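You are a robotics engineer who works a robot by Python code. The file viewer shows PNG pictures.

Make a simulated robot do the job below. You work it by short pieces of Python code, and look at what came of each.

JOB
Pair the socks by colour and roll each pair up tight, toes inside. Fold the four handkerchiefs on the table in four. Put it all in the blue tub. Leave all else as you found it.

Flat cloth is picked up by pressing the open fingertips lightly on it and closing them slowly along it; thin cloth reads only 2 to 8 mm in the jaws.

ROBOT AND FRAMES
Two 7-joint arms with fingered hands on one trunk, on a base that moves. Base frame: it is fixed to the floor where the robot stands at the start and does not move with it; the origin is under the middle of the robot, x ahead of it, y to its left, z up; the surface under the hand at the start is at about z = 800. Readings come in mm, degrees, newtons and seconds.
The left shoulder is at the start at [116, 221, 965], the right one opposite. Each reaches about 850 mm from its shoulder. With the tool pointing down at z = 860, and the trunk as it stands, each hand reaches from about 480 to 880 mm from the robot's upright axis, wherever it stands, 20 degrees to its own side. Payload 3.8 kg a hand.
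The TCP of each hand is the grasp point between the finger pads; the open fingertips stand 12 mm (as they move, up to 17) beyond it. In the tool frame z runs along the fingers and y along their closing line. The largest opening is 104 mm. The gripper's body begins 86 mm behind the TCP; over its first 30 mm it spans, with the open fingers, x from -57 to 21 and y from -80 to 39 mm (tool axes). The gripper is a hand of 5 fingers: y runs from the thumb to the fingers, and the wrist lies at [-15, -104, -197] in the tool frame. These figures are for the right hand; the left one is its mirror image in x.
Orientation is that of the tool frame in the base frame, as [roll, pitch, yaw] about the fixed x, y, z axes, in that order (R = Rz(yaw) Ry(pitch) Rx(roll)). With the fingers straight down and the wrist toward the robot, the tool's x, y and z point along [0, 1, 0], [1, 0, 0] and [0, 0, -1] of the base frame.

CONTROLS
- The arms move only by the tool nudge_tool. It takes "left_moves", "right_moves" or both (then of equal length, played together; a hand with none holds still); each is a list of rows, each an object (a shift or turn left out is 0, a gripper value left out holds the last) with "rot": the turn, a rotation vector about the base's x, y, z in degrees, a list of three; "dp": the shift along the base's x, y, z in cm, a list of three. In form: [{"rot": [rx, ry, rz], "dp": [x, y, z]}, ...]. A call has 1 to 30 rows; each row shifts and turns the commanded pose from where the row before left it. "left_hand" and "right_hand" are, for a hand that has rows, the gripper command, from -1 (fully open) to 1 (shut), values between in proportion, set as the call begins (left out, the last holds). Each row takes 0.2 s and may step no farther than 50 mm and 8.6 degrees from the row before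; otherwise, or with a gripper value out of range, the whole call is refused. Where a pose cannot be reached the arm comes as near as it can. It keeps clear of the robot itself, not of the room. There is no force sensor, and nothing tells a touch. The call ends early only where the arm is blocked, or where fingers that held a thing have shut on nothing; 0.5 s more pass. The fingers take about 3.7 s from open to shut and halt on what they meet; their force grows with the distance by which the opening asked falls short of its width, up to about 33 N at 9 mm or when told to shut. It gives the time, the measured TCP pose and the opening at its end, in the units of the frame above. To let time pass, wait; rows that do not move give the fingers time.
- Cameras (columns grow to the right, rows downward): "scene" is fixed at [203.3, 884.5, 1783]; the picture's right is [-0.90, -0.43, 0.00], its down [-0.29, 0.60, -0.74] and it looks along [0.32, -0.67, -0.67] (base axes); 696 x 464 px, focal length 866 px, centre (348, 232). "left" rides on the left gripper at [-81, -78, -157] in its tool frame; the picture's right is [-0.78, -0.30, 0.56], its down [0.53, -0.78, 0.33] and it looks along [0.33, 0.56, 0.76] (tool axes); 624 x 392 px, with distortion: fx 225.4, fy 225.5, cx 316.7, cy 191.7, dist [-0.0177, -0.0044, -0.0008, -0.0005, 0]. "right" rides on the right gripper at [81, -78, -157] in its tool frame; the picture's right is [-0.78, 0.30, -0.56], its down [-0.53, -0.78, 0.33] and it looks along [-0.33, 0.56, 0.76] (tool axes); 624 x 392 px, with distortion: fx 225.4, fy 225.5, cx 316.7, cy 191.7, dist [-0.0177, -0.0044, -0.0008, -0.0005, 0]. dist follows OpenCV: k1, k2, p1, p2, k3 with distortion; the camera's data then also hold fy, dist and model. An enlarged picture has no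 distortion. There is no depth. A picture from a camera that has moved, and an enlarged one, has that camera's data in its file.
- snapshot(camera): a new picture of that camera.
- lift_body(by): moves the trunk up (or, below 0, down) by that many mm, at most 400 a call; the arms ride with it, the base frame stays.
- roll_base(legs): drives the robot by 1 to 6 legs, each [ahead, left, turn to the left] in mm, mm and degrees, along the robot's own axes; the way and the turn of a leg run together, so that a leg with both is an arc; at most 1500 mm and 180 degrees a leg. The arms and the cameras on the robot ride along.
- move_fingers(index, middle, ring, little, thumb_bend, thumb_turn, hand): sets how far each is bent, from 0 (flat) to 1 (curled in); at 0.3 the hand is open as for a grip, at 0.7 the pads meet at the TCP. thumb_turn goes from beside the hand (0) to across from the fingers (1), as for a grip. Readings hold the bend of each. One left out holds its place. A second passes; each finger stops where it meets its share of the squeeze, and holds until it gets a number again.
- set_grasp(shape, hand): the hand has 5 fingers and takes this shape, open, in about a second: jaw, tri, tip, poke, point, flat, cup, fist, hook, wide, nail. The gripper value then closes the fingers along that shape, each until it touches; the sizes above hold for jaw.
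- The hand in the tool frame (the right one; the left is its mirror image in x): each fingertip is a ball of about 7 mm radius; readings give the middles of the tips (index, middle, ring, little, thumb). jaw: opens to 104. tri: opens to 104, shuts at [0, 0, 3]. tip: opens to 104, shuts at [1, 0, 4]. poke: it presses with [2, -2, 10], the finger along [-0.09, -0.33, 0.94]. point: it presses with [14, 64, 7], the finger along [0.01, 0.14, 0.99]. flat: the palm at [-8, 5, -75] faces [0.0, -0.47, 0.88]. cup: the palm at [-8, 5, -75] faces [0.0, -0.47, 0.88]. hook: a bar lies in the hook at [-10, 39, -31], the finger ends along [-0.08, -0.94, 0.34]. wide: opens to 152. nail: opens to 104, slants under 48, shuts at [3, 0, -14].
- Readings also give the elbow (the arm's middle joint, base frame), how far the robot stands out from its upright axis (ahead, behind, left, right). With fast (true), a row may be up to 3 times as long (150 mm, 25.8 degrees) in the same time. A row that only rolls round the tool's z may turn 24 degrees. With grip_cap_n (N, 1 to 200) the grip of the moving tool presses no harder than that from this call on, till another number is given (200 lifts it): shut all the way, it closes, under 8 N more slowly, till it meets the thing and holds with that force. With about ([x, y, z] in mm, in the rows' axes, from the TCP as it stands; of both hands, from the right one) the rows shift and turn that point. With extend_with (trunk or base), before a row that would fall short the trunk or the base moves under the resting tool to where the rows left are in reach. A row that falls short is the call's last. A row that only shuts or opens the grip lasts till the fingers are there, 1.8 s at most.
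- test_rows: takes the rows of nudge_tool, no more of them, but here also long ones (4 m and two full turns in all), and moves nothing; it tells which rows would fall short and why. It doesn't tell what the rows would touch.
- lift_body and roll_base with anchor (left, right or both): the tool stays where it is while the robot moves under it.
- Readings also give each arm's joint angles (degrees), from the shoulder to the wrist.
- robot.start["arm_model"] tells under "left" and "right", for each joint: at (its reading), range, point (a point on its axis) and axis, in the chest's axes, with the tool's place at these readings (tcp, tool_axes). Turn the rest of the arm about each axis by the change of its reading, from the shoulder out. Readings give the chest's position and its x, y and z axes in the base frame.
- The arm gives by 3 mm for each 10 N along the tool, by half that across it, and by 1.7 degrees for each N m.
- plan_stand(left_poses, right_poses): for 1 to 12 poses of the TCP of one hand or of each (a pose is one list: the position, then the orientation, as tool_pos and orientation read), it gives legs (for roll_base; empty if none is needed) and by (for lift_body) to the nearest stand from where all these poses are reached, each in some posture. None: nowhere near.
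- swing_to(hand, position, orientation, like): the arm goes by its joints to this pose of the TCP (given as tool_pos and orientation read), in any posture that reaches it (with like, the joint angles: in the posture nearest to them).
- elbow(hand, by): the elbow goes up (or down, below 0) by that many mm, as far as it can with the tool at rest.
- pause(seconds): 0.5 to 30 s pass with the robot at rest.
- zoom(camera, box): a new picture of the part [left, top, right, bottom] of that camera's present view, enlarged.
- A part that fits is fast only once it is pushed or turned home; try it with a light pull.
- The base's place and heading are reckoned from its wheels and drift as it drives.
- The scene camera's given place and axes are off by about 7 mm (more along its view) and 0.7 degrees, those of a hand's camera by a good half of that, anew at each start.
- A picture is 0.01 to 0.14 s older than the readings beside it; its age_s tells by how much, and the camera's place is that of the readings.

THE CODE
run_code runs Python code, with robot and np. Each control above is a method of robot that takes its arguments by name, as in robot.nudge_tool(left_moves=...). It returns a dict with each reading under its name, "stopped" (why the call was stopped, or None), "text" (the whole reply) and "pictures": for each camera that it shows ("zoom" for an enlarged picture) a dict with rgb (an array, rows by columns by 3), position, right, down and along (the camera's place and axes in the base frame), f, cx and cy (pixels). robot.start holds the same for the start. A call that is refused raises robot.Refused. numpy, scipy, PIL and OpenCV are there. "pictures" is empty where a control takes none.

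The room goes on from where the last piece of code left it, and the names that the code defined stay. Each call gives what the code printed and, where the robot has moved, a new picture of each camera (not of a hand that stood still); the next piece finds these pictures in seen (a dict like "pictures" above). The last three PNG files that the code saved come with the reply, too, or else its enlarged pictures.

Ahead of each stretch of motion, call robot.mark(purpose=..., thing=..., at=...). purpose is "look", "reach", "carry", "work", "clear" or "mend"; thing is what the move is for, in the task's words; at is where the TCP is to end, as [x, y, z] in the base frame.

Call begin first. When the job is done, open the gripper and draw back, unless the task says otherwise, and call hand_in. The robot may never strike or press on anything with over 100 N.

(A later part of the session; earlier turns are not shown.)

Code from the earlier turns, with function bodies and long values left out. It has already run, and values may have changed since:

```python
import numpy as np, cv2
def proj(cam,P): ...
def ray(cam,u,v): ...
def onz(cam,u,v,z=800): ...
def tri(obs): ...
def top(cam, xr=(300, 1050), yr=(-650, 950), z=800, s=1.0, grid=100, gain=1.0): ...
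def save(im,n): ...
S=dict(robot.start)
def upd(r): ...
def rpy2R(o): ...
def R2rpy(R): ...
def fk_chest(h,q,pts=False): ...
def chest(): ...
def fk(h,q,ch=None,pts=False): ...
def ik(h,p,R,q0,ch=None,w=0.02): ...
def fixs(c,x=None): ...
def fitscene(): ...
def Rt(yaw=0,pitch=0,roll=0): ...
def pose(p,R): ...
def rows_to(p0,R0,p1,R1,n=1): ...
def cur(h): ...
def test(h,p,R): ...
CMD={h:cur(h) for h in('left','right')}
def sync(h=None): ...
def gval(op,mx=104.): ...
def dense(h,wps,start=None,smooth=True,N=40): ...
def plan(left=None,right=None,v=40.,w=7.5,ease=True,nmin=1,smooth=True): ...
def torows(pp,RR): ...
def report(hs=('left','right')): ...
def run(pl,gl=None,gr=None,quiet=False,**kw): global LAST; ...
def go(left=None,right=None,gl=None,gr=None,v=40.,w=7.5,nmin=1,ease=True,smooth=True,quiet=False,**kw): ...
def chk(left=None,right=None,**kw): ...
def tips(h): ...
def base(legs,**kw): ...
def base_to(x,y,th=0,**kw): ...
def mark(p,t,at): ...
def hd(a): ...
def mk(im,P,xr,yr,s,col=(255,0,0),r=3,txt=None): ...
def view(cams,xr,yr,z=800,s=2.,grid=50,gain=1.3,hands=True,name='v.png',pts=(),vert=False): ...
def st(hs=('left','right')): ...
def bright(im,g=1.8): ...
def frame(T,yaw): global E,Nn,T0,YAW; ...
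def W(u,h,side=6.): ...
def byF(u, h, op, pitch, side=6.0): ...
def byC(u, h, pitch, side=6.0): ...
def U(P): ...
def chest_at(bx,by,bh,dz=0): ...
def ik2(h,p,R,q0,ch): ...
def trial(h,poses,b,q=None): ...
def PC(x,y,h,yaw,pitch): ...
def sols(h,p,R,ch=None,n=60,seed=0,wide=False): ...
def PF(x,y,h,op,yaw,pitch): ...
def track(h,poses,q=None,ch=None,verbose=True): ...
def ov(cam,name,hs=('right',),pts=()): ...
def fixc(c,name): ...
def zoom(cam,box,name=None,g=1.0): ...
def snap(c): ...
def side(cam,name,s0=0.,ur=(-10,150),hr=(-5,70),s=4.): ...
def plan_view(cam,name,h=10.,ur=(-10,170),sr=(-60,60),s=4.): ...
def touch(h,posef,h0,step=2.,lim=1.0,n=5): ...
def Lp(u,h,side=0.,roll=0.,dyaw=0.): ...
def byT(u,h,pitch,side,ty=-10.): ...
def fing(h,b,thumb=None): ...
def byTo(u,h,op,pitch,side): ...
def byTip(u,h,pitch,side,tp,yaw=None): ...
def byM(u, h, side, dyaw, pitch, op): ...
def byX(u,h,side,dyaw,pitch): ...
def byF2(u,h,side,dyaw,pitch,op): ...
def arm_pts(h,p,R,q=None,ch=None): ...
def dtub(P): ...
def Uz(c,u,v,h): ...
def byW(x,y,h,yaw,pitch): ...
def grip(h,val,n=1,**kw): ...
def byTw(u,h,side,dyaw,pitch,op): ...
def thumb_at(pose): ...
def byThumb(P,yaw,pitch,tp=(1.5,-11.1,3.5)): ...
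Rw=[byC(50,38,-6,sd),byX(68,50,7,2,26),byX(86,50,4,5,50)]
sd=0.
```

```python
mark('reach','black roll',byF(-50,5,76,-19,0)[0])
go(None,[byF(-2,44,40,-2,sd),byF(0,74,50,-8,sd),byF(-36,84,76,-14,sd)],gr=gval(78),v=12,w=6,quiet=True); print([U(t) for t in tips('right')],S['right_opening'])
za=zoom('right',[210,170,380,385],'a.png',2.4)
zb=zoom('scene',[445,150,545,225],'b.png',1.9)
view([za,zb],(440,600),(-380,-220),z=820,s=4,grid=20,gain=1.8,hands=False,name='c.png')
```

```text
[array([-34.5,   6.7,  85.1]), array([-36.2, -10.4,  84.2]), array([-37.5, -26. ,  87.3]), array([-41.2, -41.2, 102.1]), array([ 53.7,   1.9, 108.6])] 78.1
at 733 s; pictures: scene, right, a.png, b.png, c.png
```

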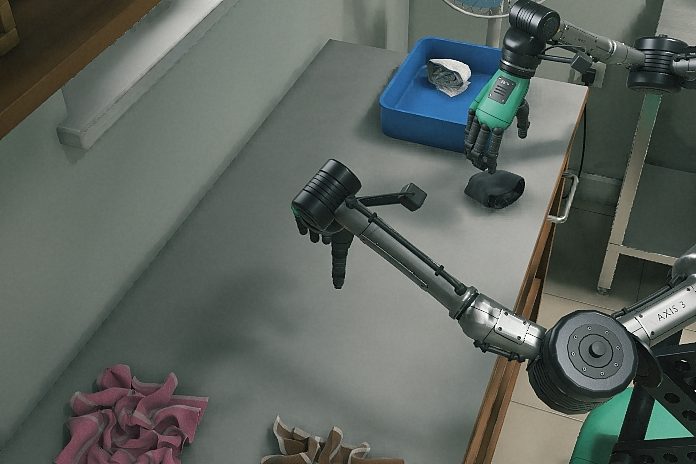

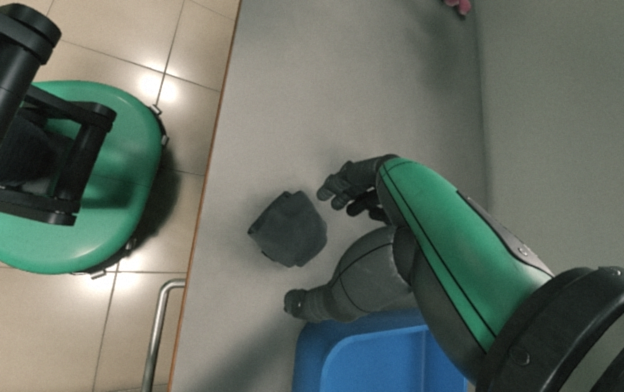

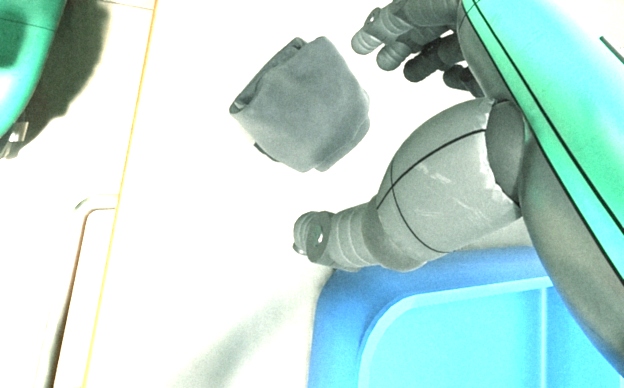

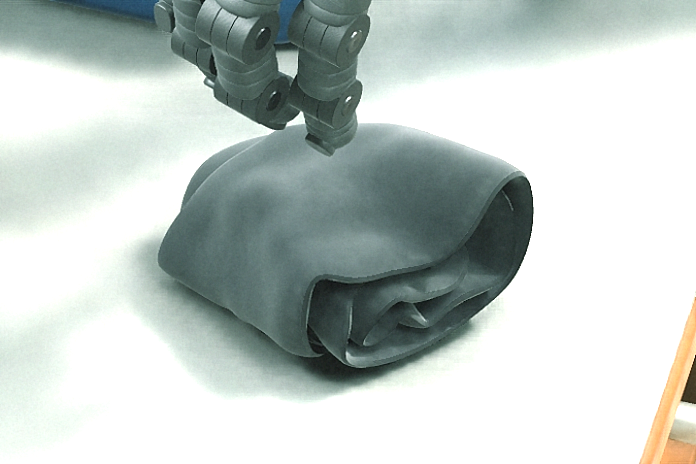

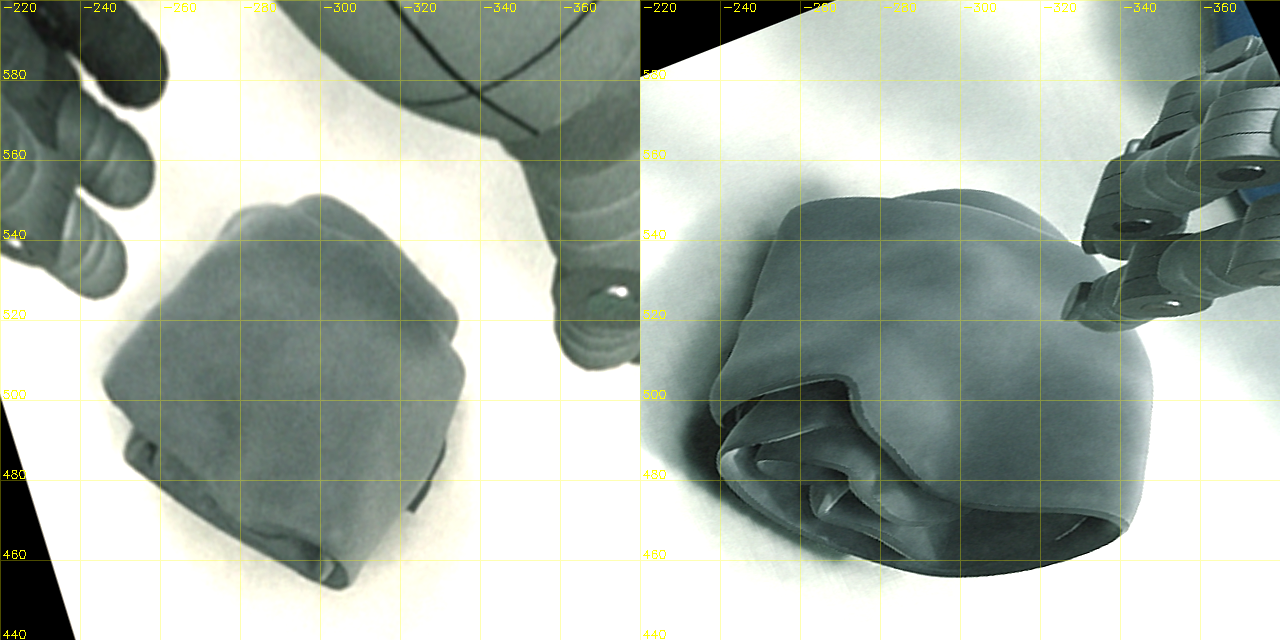

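```python
frame([525,-263],54.); sd=6.
go(None,[byF(-13,72,83,-15,sd)],gr=gval(83),v=14,quiet=True)
go(None,[byF(-13,5,83,-16,sd)],v=18,quiet=True); print([U(t) for t in tips('right')])
zb0=zoom('scene',[440,145,550,230],'a.png',1.9)
go(None,[byF(16,5,32,-29,sd)],gr=gval(32),nmin=9,ease=False,quiet=True); print([U(t) for t in tips('right')],S['right_opening'])
zb=zoom('scene',[440,145,550,230],'b.png',1.9)
za=zoom('right',[210,170,380,340],'c.png',2.4)
```

```text
[array([-11.5,  12.5,   7.2]), array([-12.3,  -5. ,   7. ]), array([-13.6, -19.8,   9.5]), array([-18.2, -34.8,  25. ]), array([82.2,  6.9, 34.9])]
[array([23.2, 14.1, 10.9]), array([23.2, -3.4, 11.1]), array([ 25.7, -20.1,  15.4]), array([ 18. , -35.6,  24.9]), array([51.4,  8.2, 26.3])] 20.6
at 738 s; pictures: scene, right, a.png, b.png, c.png
```

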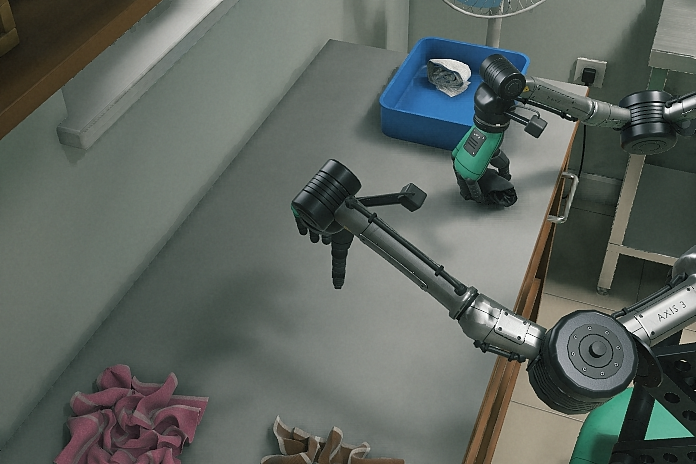

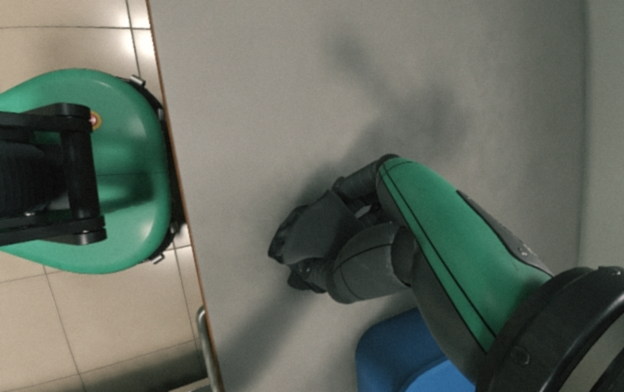

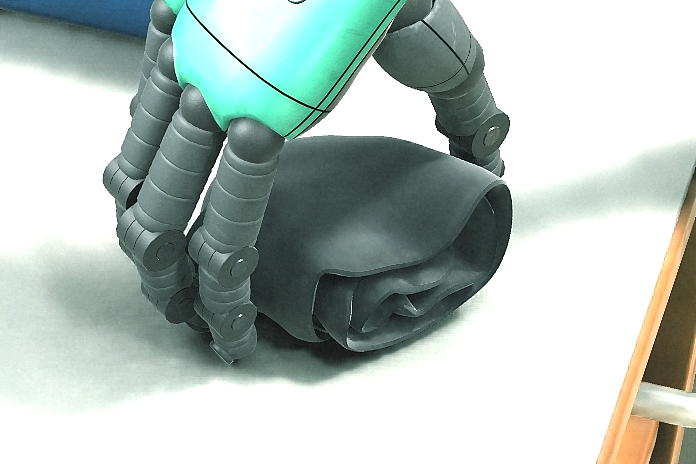

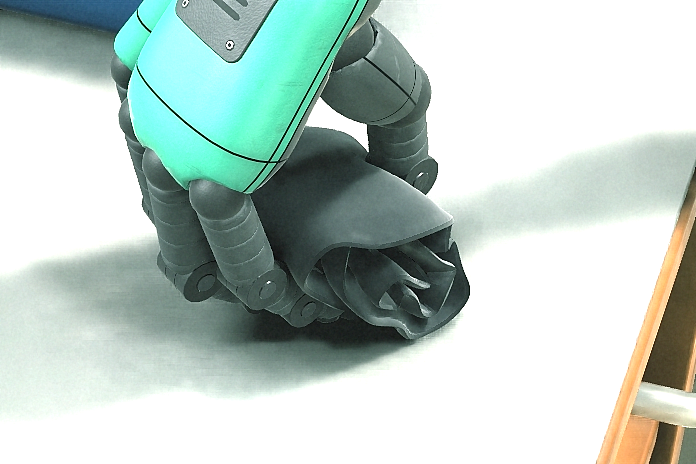

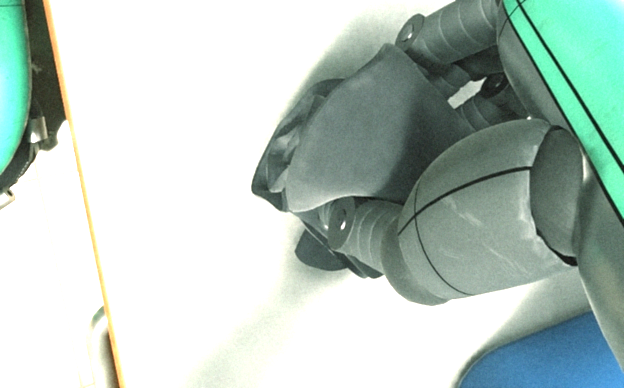

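```python
p0=CMD['right'][0]
Rw=[(p0+[2,-4,70],Rt(56,-28)),([545,-420,945],Rt(72,-26)),([612,-602,920],Rt(92,-26))]
mark('carry','black roll',[612,-600,822])
if chk(None,Rw): go(None,Rw,v=32,w=7); print(S['right_opening'])
za=zoom('right',[170,130,430,380],'a.png',1.8)
zb=zoom('scene',[380,10,560,170],'b.png',1.7)
c=snap('right')
view([c],(520,820),(-700,-360),z=801,s=2.4,grid=20,gain=1.5,hands=True,name='c.png')
```

```text
12 rows: right hand would fall short: row 2 (row 2: joint 6, 7 at its end (1 is at the shoulder); short by 39.0 mm and 1.0 degrees; another posture of the arm reaches the last pose; with extend_with the robot looks for a place from which the rows are in reach)
right fingertips at the last pose, as now bent (base frame): [[604.0, -591.0, 911.0], [621.0, -590.0, 912.0], [637.0, -592.0, 917.0], [653.0, -585.0, 927.0], [610.0, -620.0, 926.0]]
at 739 s; pictures: scene, a.png, b.png, c.png
```

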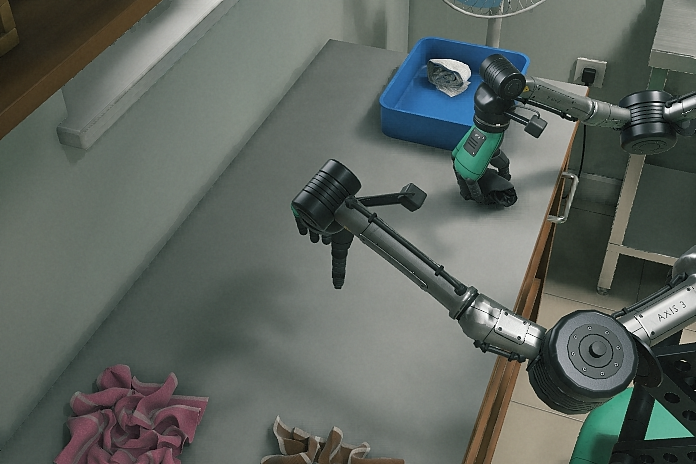

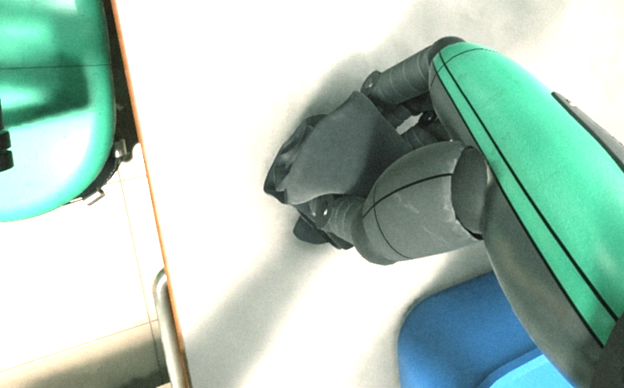

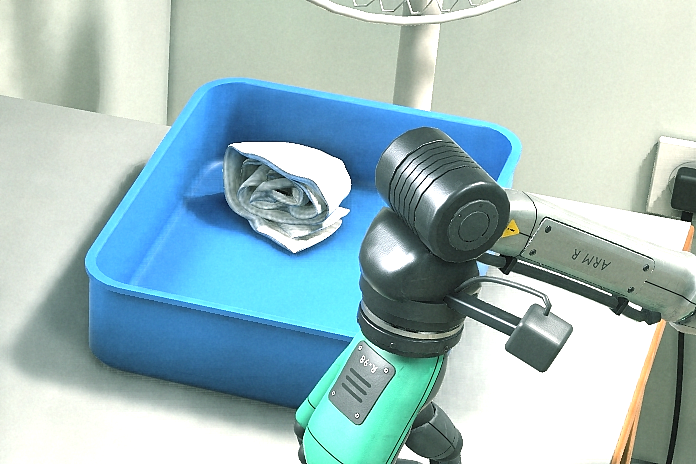

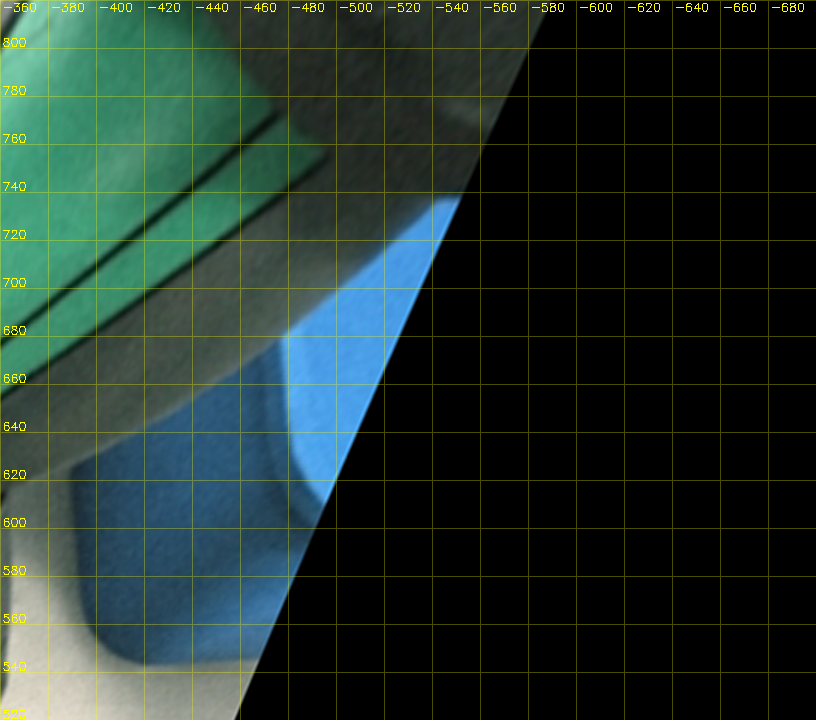

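```python
report(['right'])
Rw=[(p0+[2,-4,55],Rt(66,-20)),([535,-370,935],Rt(80,-12)),([585,-520,940],Rt(92,-14)),([612,-598,905],Rt(94,-20)),([612,-602,825],Rt(94,-24))]
trial('right',Rw,S['robot x, y, heading']); chk(None,Rw)
```

```text
right: tcp [ 498.5 -287.1  817.8] err [-1.6  0.   1.2] rot [ 0.1  0.1 -0.2] open 20.6 elbow [ 296. -492.  895.] q [  52   12  -38   98 -141  113  173]
[27.3, -228.5, -0.1]
   e0 q[ 104 -121  104  170] el[ 315 -547  938]
   e0 q[ 98 -89  90 149] el[ 306 -638 1038]
   e0 q[ 75 -70  91 111] el[ 289 -664 1107]
   e0 q[ 59 -68  89  95] el[ 301 -652 1121]
   e0 q[ 61 -74  81  95] el[ 303 -650 1091]
14 rows: every row is in reach
right fingertips at the last pose, as now bent (base frame): [[604.0, -590.0, 816.0], [621.0, -589.0, 817.0], [637.0, -591.0, 822.0], [652.0, -584.0, 832.0], [611.0, -620.0, 830.0]]
at 739 s; pictures: scene
```

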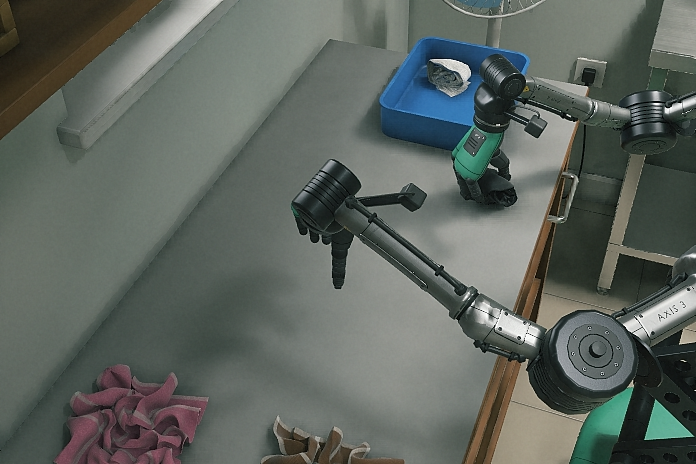

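```python
go(None,Rw[:3]+[([610,-604,915],Rt(94,-20))],v=32,w=7); print(S['right_opening'])
za=zoom('right',[170,130,430,380],'a.png',1.8)
zb=zoom('scene',[380,0,560,160],'b.png',1.7)
c=snap('right')
view([c],(520,820),(-720,-360),z=801,s=2.4,grid=20,gain=1.5,hands=True,name='c.png')
```

```text
right: tcp [ 608.3 -603.5  915.3] err [-1.7  0.5  0.3] rot [-0. -0.  0.] open 17.8 elbow [ 307. -641. 1053.] q [ 84  46 -49  60 -98 106  97]
17.8
at 743 s; pictures: scene, right, a.png, b.png, c.png
```

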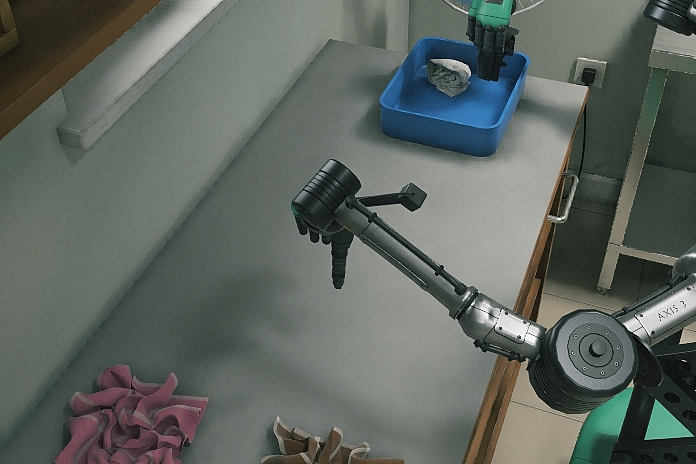

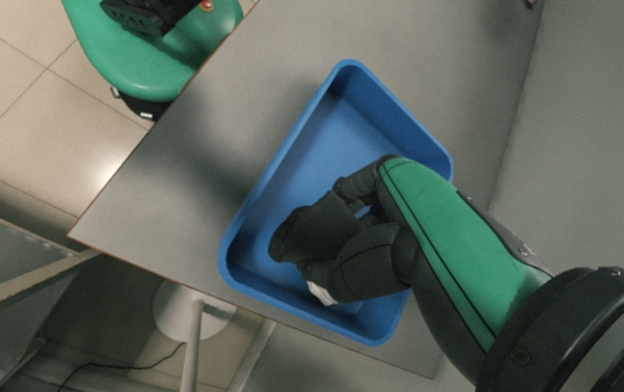

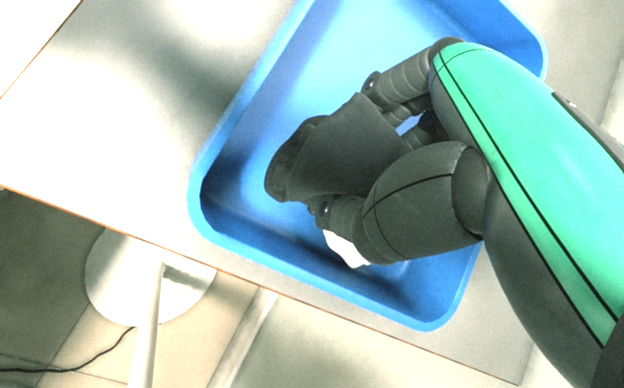

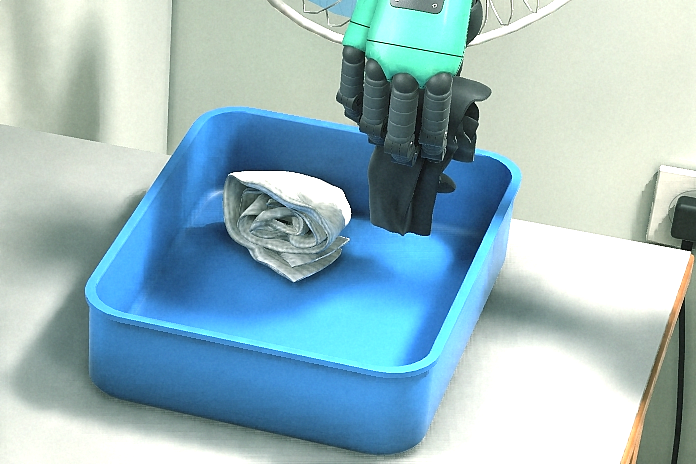

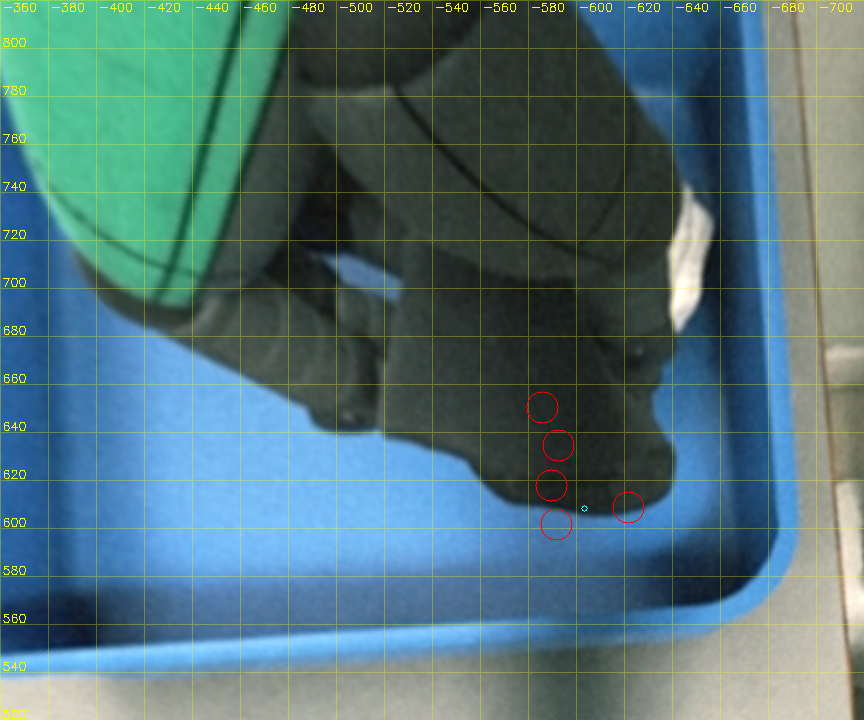

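```python
Rw=[([614,-630,878],Rt(94,-18)),([614,-628,860],Rt(94,-18)),([614,-612,838],Rt(94,-20)),([614,-600,821],Rt(94,-24))]
if chk(None,Rw): go(None,Rw,v=10,w=6); print(np.round(tips('right')),S['right_opening'])
za=zoom('right',[190,150,400,350],'a.png',2.0)
zb=zoom('scene',[420,20,540,125],'b.png',1.9)
```

```text
4 rows: every row is in reach
right fingertips at the last pose, as now bent (base frame): [[606.0, -588.0, 812.0], [623.0, -586.0, 813.0], [639.0, -589.0, 818.0], [654.0, -582.0, 828.0], [613.0, -617.0, 826.0]]
right: tcp [ 612.8 -600.   822.3] err [-1.2  0.   1.3] rot [ 0.1  0.  -0.1] open 17.8 elbow [ 301. -636. 1020.] q [  76   44  -53   60 -102   95   96]
[[ 606. -589.  812.]
 [ 623. -587.  814.]
 [ 639. -589.  818.]
 [ 655. -582.  829.]
 [ 613. -618.  826.]] 17.8
at 750 s; pictures: scene, right, a.png, b.png
```

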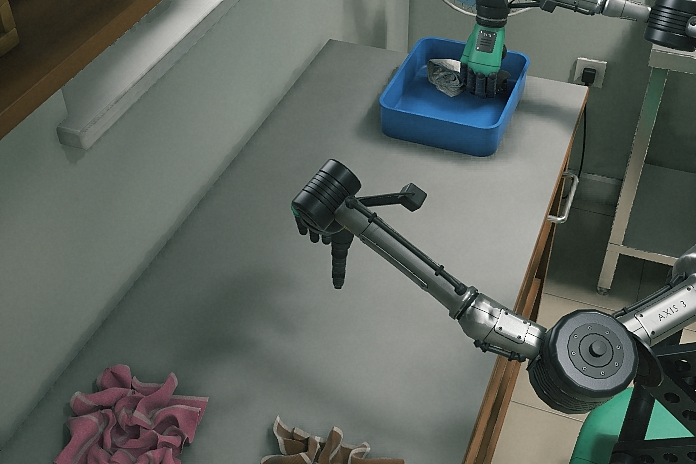

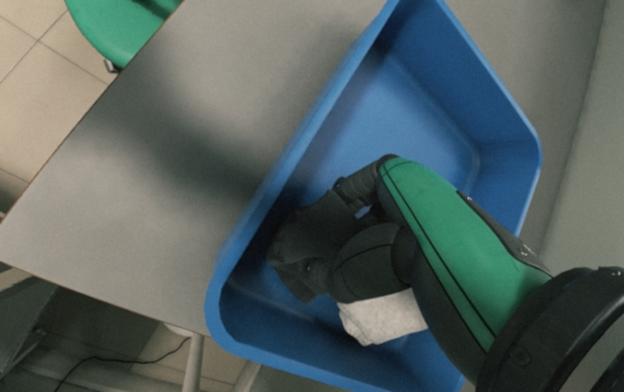

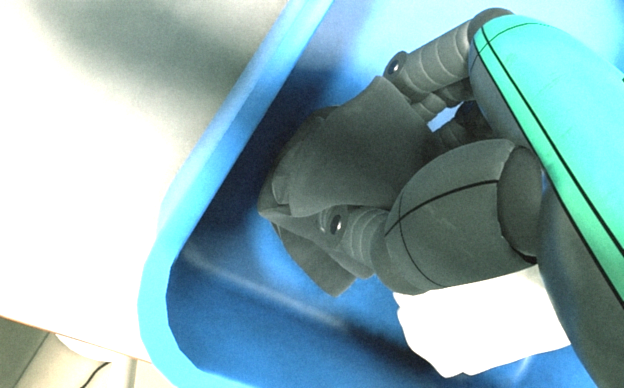

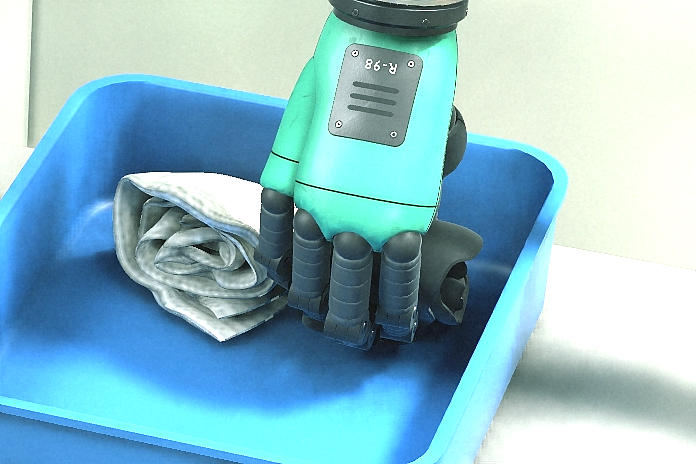

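```python
def thumbpose(P,yaw,pitch,op): 
    R=Rt(yaw,pitch); return (np.array(P,float)-R@np.array([0,-(op/2+8),3.]),R)
mark('clear','black roll',[612,-585,930])
go(None,[thumbpose((614,-622,823),94,-16,36),thumbpose((614,-626,823),94,-10,58)],gr=gval(58),nmin=7,ease=False,quiet=True); print(np.round(tips('right')),S['right_opening'])
go(None,[thumbpose((614,-642,827),94,-10,76)],gr=gval(76),nmin=3,ease=False,quiet=True); print(np.round(tips('right')),S['right_opening'])
go(None,[thumbpose((614,-644,885),94,-10,76),thumbpose((606,-620,950),92,-8,76)],v=20,quiet=True)
za=zoom('right',[190,150,400,350],'a.png',2.0)
zb=zoom('scene',[415,30,535,120],'b.png',1.9)
```

```text
[[ 602. -560.  812.]
 [ 619. -553.  811.]
 [ 637. -554.  815.]
 [ 650. -551.  827.]
 [ 611. -613.  823.]] 48.1
[[ 600. -553.  811.]
 [ 617. -550.  811.]
 [ 635. -549.  814.]
 [ 649. -544.  828.]
 [ 612. -642.  828.]] 75.2
at 755 s; pictures: scene, right, a.png, b.png
```

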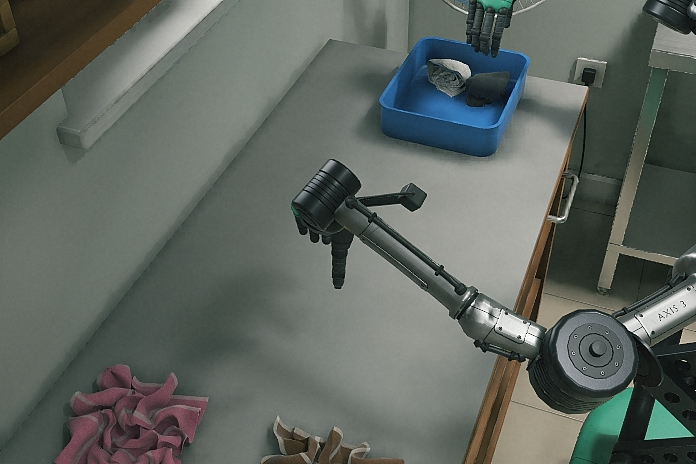

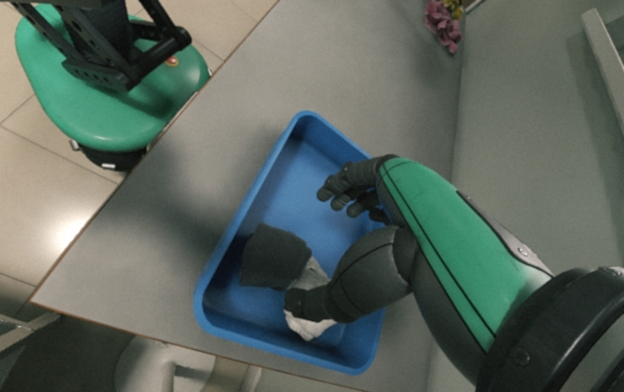

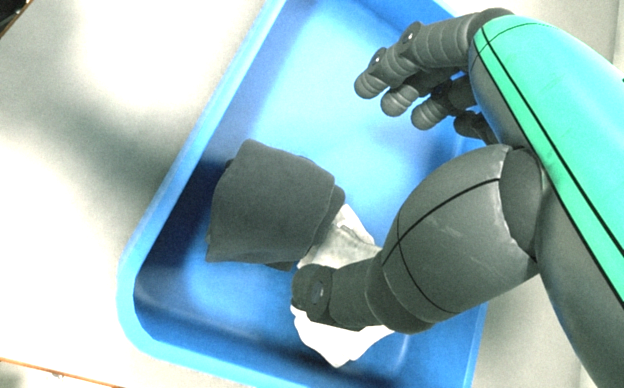

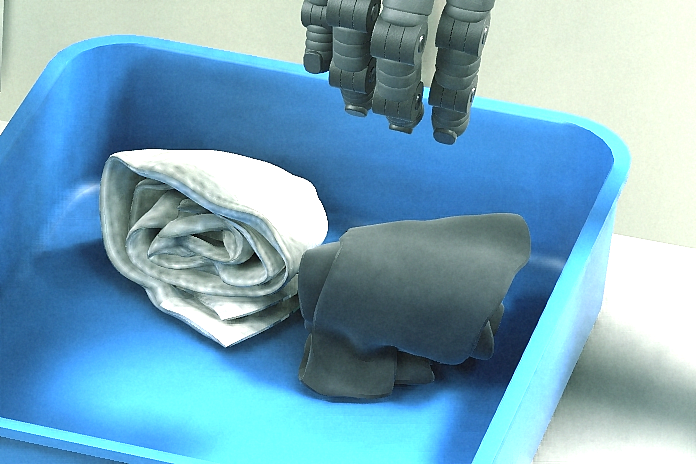

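```python
zb=zoom('scene',[460,65,520,110],'a.png',2.2)
za=zoom('right',[225,210,335,300],'b.png',2.6)
view([za,zb],(540,760),(-680,-520),z=815,s=4,grid=20,gain=2.0,hands=False,name='c.png')
```

```text
at 755 s; pictures: a.png, b.png, c.png
```

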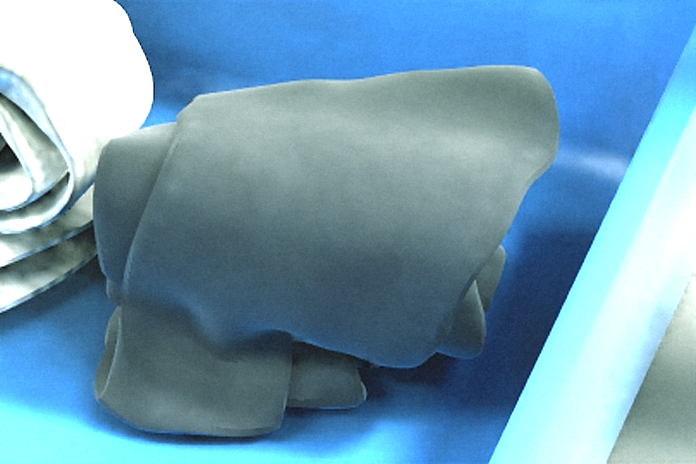

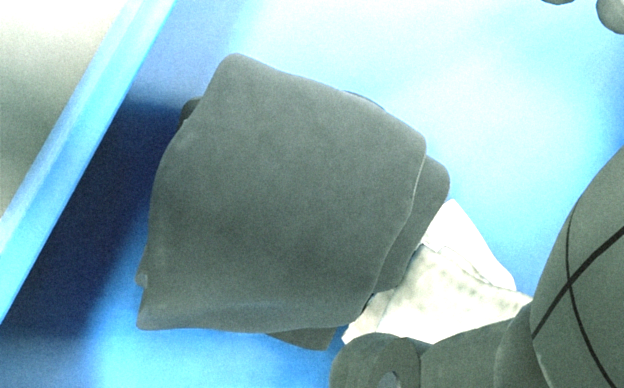

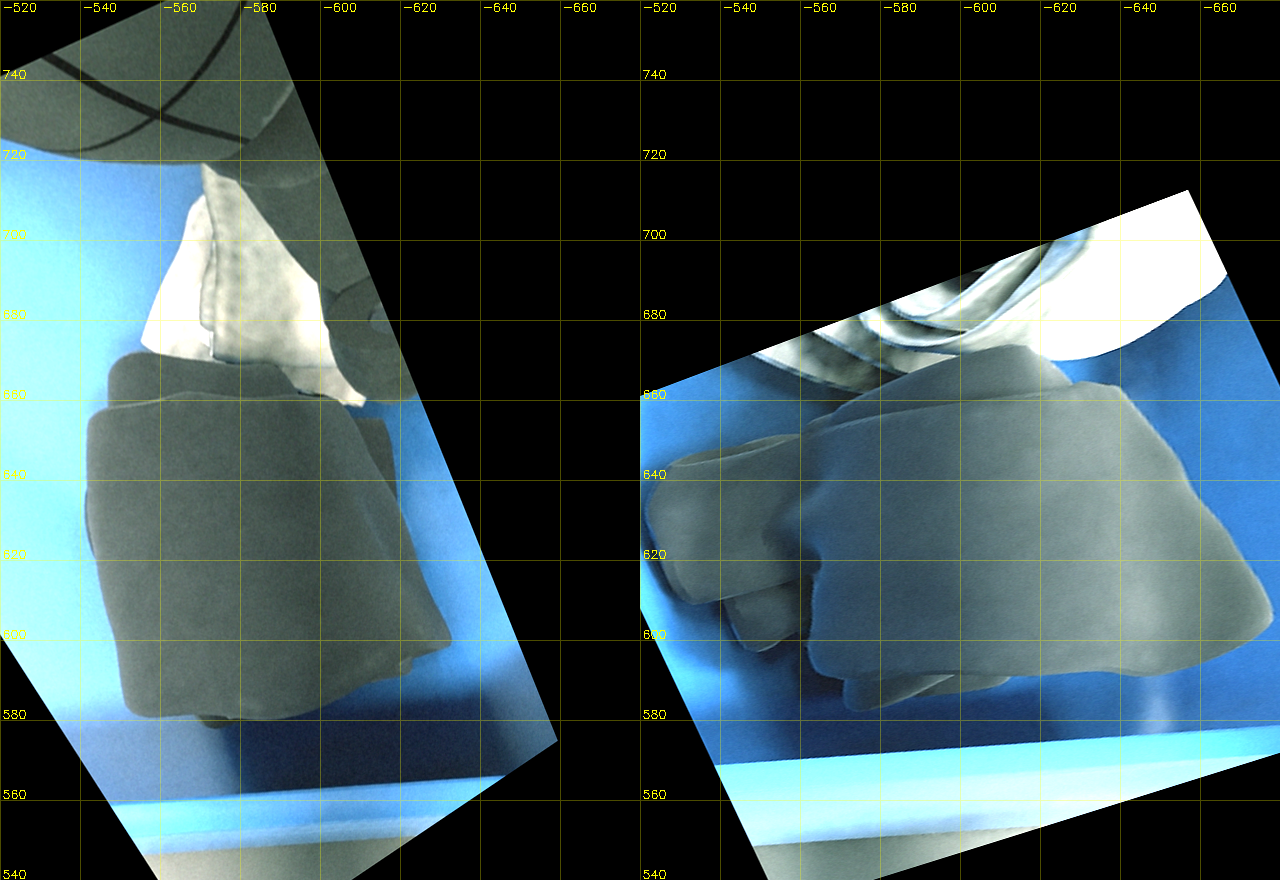

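```python
mark('reach','handkerchiefs',[610,440,961])
base_to(30,100,0)
report(('left','right'))
cl=snap('left'); cs=snap('scene')
za=zoom('left',[150,130,560,392],'a.png',1.3)
zb=zoom('scene',[40,340,420,464],'b.png',1.3)
view([cl,cs],(350,950),(200,800),z=810,s=1.4,grid=50,gain=1.3,hands=False,name='c.png')
```

```text
base [27.8, 109.6, 0.1] None
left: tcp [607.1 450.3 960.7] err [0. 0. 0.] rot [0. 0. 0.] open 70.8 elbow [ 252.  572. 1061.] q [ 81  60 -50  76 102 -83 -47]
right: tcp [ 605.3 -237.2  947.8] err [0. 0. 0.] rot [0. 0. 0.] open 75.4 elbow [ 310. -307. 1056.] q [ 84  46 -45  59 -88 107 102]
at 758 s; pictures: scene, right, left, a.png, b.png, c.png
```

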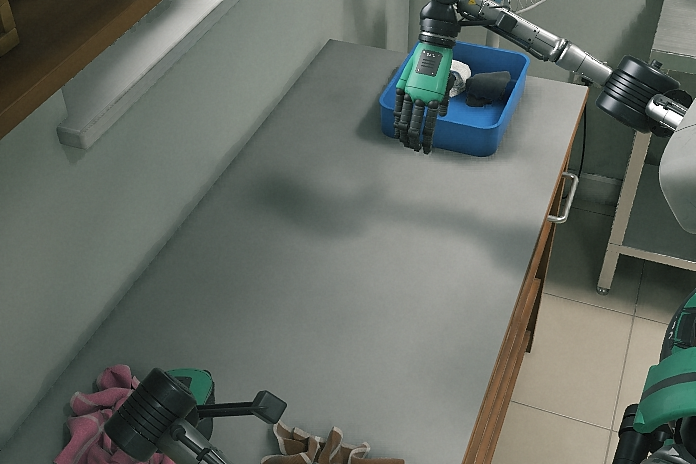

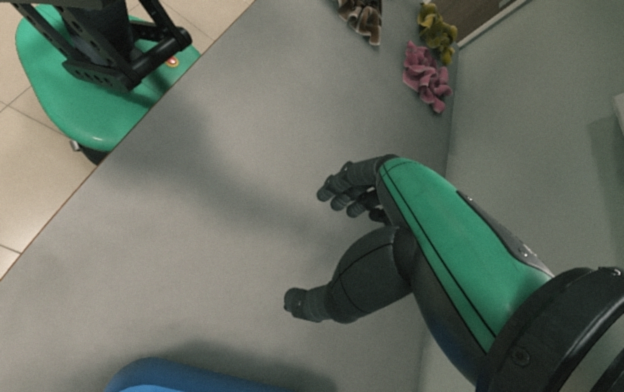

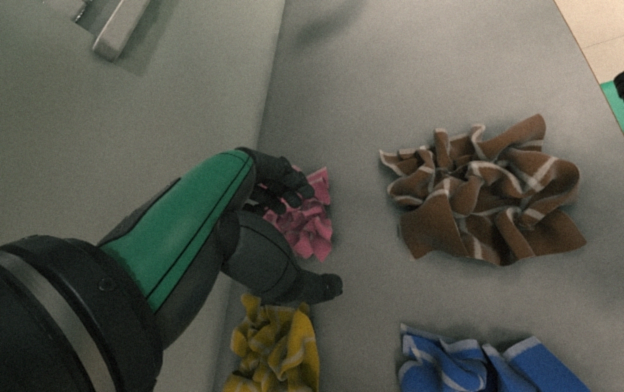

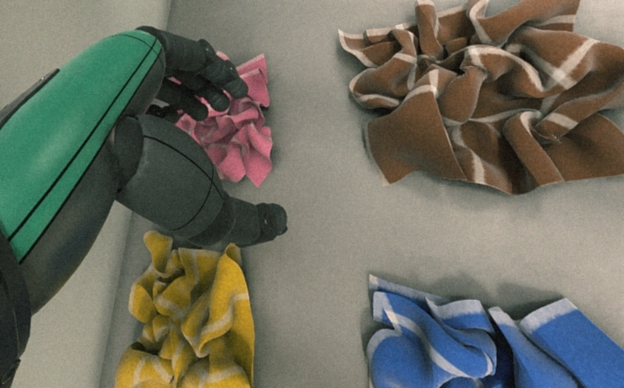

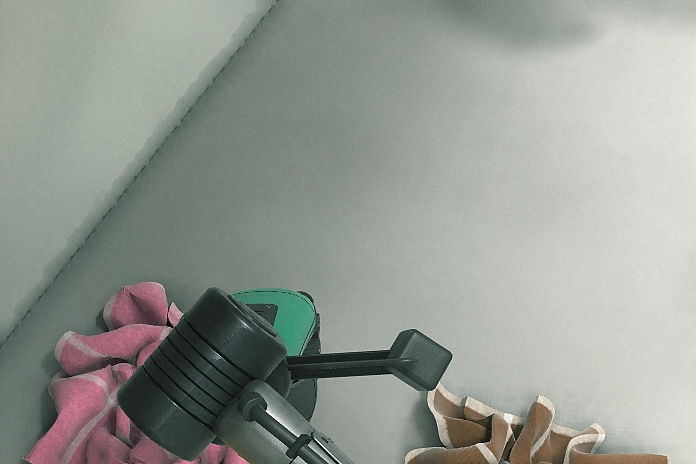

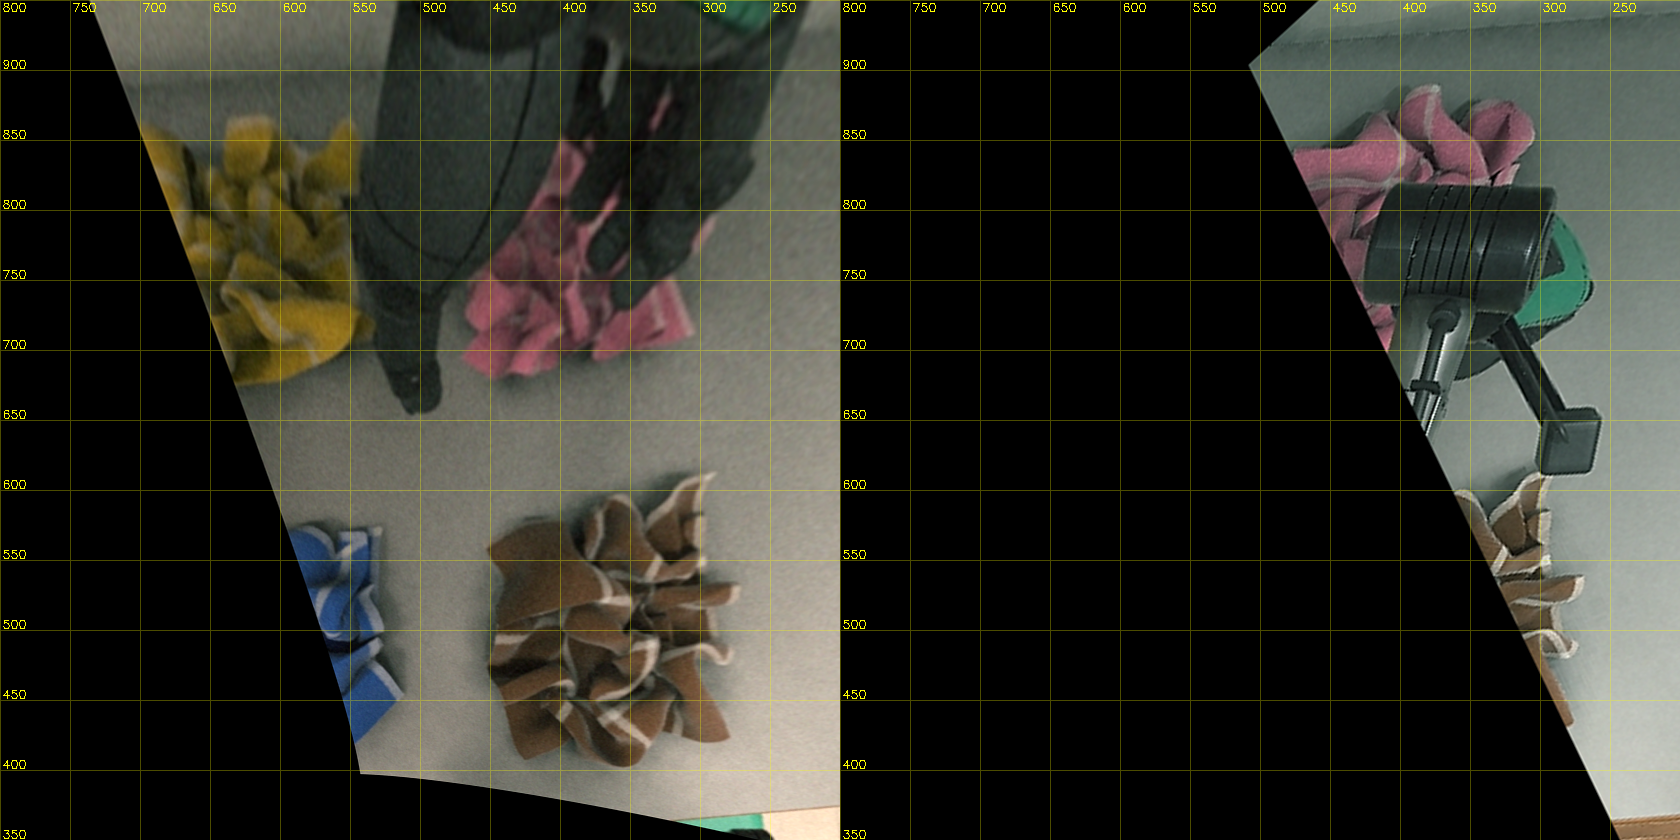

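```python
za=zoom('left',[365,100,605,280],'a.png',1.7)
zb=zoom('scene',[250,400,420,464],'b.png',1.5)
z1=zoom('left',[370,105,490,195]); z2=zoom('left',[480,105,600,195]); z3=zoom('left',[370,185,490,275]); z4=zoom('left',[480,185,600,275])
save(bright(np.concatenate([np.concatenate([z1['rgb'],z2['rgb']],1),np.concatenate([z3['rgb'],z4['rgb']],1)],0),1.8),'c.png'); print(z1['rgb'].shape)
```

```text
(388, 624, 3)
at 758 s; pictures: a.png, b.png, c.png
```

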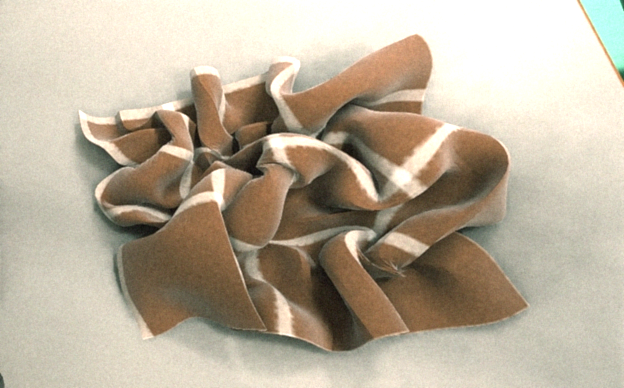

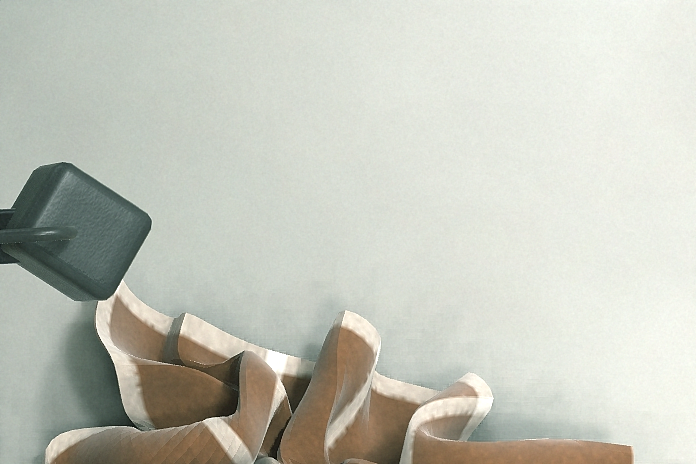

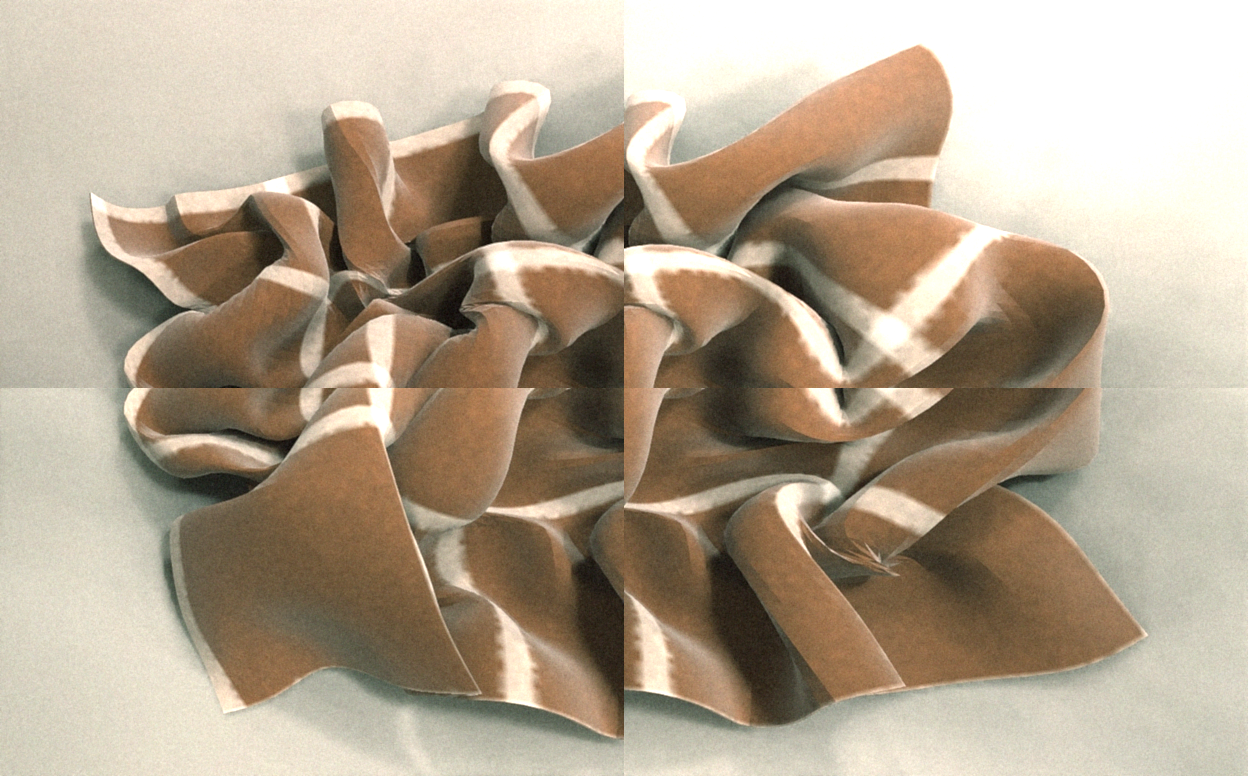

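```python
q0=np.array(S['right_joint angles'],float)
tgt=byW(590,270,95,35,0)
for q,el in sols('right',tgt[0],tgt[1],n=24):
    ts=np.linspace(0,1,21); PP=np.array([fk('right',q0+(q-q0)*t,None)[0] for t in ts]); a,b=PP[0],PP[-1]
    dev=np.linalg.norm(PP-(a+(b-a)*ts[:,None]),axis=1).max()
    print(np.round(q),np.round(el),round(dev),round(PP[:,2].min()),round(PP[:,0].max()))
path=[byW(600,-150,130,80,15),byW(590,0,115,66,42),byW(588,160,105,48,25),tgt]
trial('right',path,S['robot x, y, heading']); chk(None,path)
Lp_=[byW(560,470,100,-25,0)]
trial('left',Lp_,S['robot x, y, heading'])
```

```text
[ 78.  -1. -63.  77.  41. -77.  31.] [ 367.  -82. 1000.] 305 896 793
[ 79.  -0. -64.  77.  41. -77.  32.] [ 369.  -84. 1003.] 305 896 792
[ 84.   2. -70.  77.  47. -73.  35.] [ 376.  -94. 1025.] 307 896 783
[ 84.   2. -70.  77.  48. -73.  35.] [ 377.  -94. 1025.] 307 896 783
[ 91.   4. -79.  77.  55. -68.  40.] [ 383. -102. 1055.] 309 896 770
[ 94.   4. -83.  77.  58. -66.  41.] [ 385. -105. 1069.] 311 896 762
[ 95.   4. -83.  77.  59. -65.  42.] [ 385. -105. 1072.] 311 896 761
[ 98.   5. -87.  77.  62. -63.  43.] [ 387. -106. 1086.] 313 896 753
[101.   5. -91.  77.  65. -61.  44.] [ 387. -106. 1099.] 315 896 746
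[102.   5. -93.  77.  67. -59.  45.] [ 387. -106. 1106.] 316 896 741
[ 113.    3. -105.   77.   77.  -51.   49.] [ 382.  -99. 1152.] 325 896 708
[ 114.    3. -107.   77.   79.  -49.   49.] [ 381.  -97. 1158.] 326 896 703
[ 104.    5.  -94.   77. -112.   58. -134.] [ 387. -106. 1112.] 126 896 718
[ 106.    4.  -97.   77. -110.   56. -133.] [ 386. -105. 1123.] 130 896 719
[ 114.    3. -107.   77. -102.   50. -131.] [ 381.  -97. 1157.] 141 896 721
[ 130.   -6. -127.   77.  -79.   33. -131.] [ 355.  -61. 1223.] 180 896 715
[27.8, 109.6, 0.1]
   e0 q[ 74 -63  82 114] el[ 267 -338 1030]
   e0 q[100 -51  39 113] el[ 222 -344  973]
   e0 q[ 109 -151   73  161] el[234 -86 845]
   e49 q[  74 -163   86  171] el[306   0 933]
17 rows: every row is in reach
right fingertips at the last pose, as now bent (base frame): [[623.0, 301.0, 892.0], [633.0, 287.0, 892.0], [644.0, 273.0, 896.0], [652.0, 261.0, 910.0], [552.0, 243.0, 893.0]]
[27.8, 109.6, 0.1]
   e0 q[104  90 -56  -5] el[ 155  616 1081]
at 758 s; pictures: scene
```

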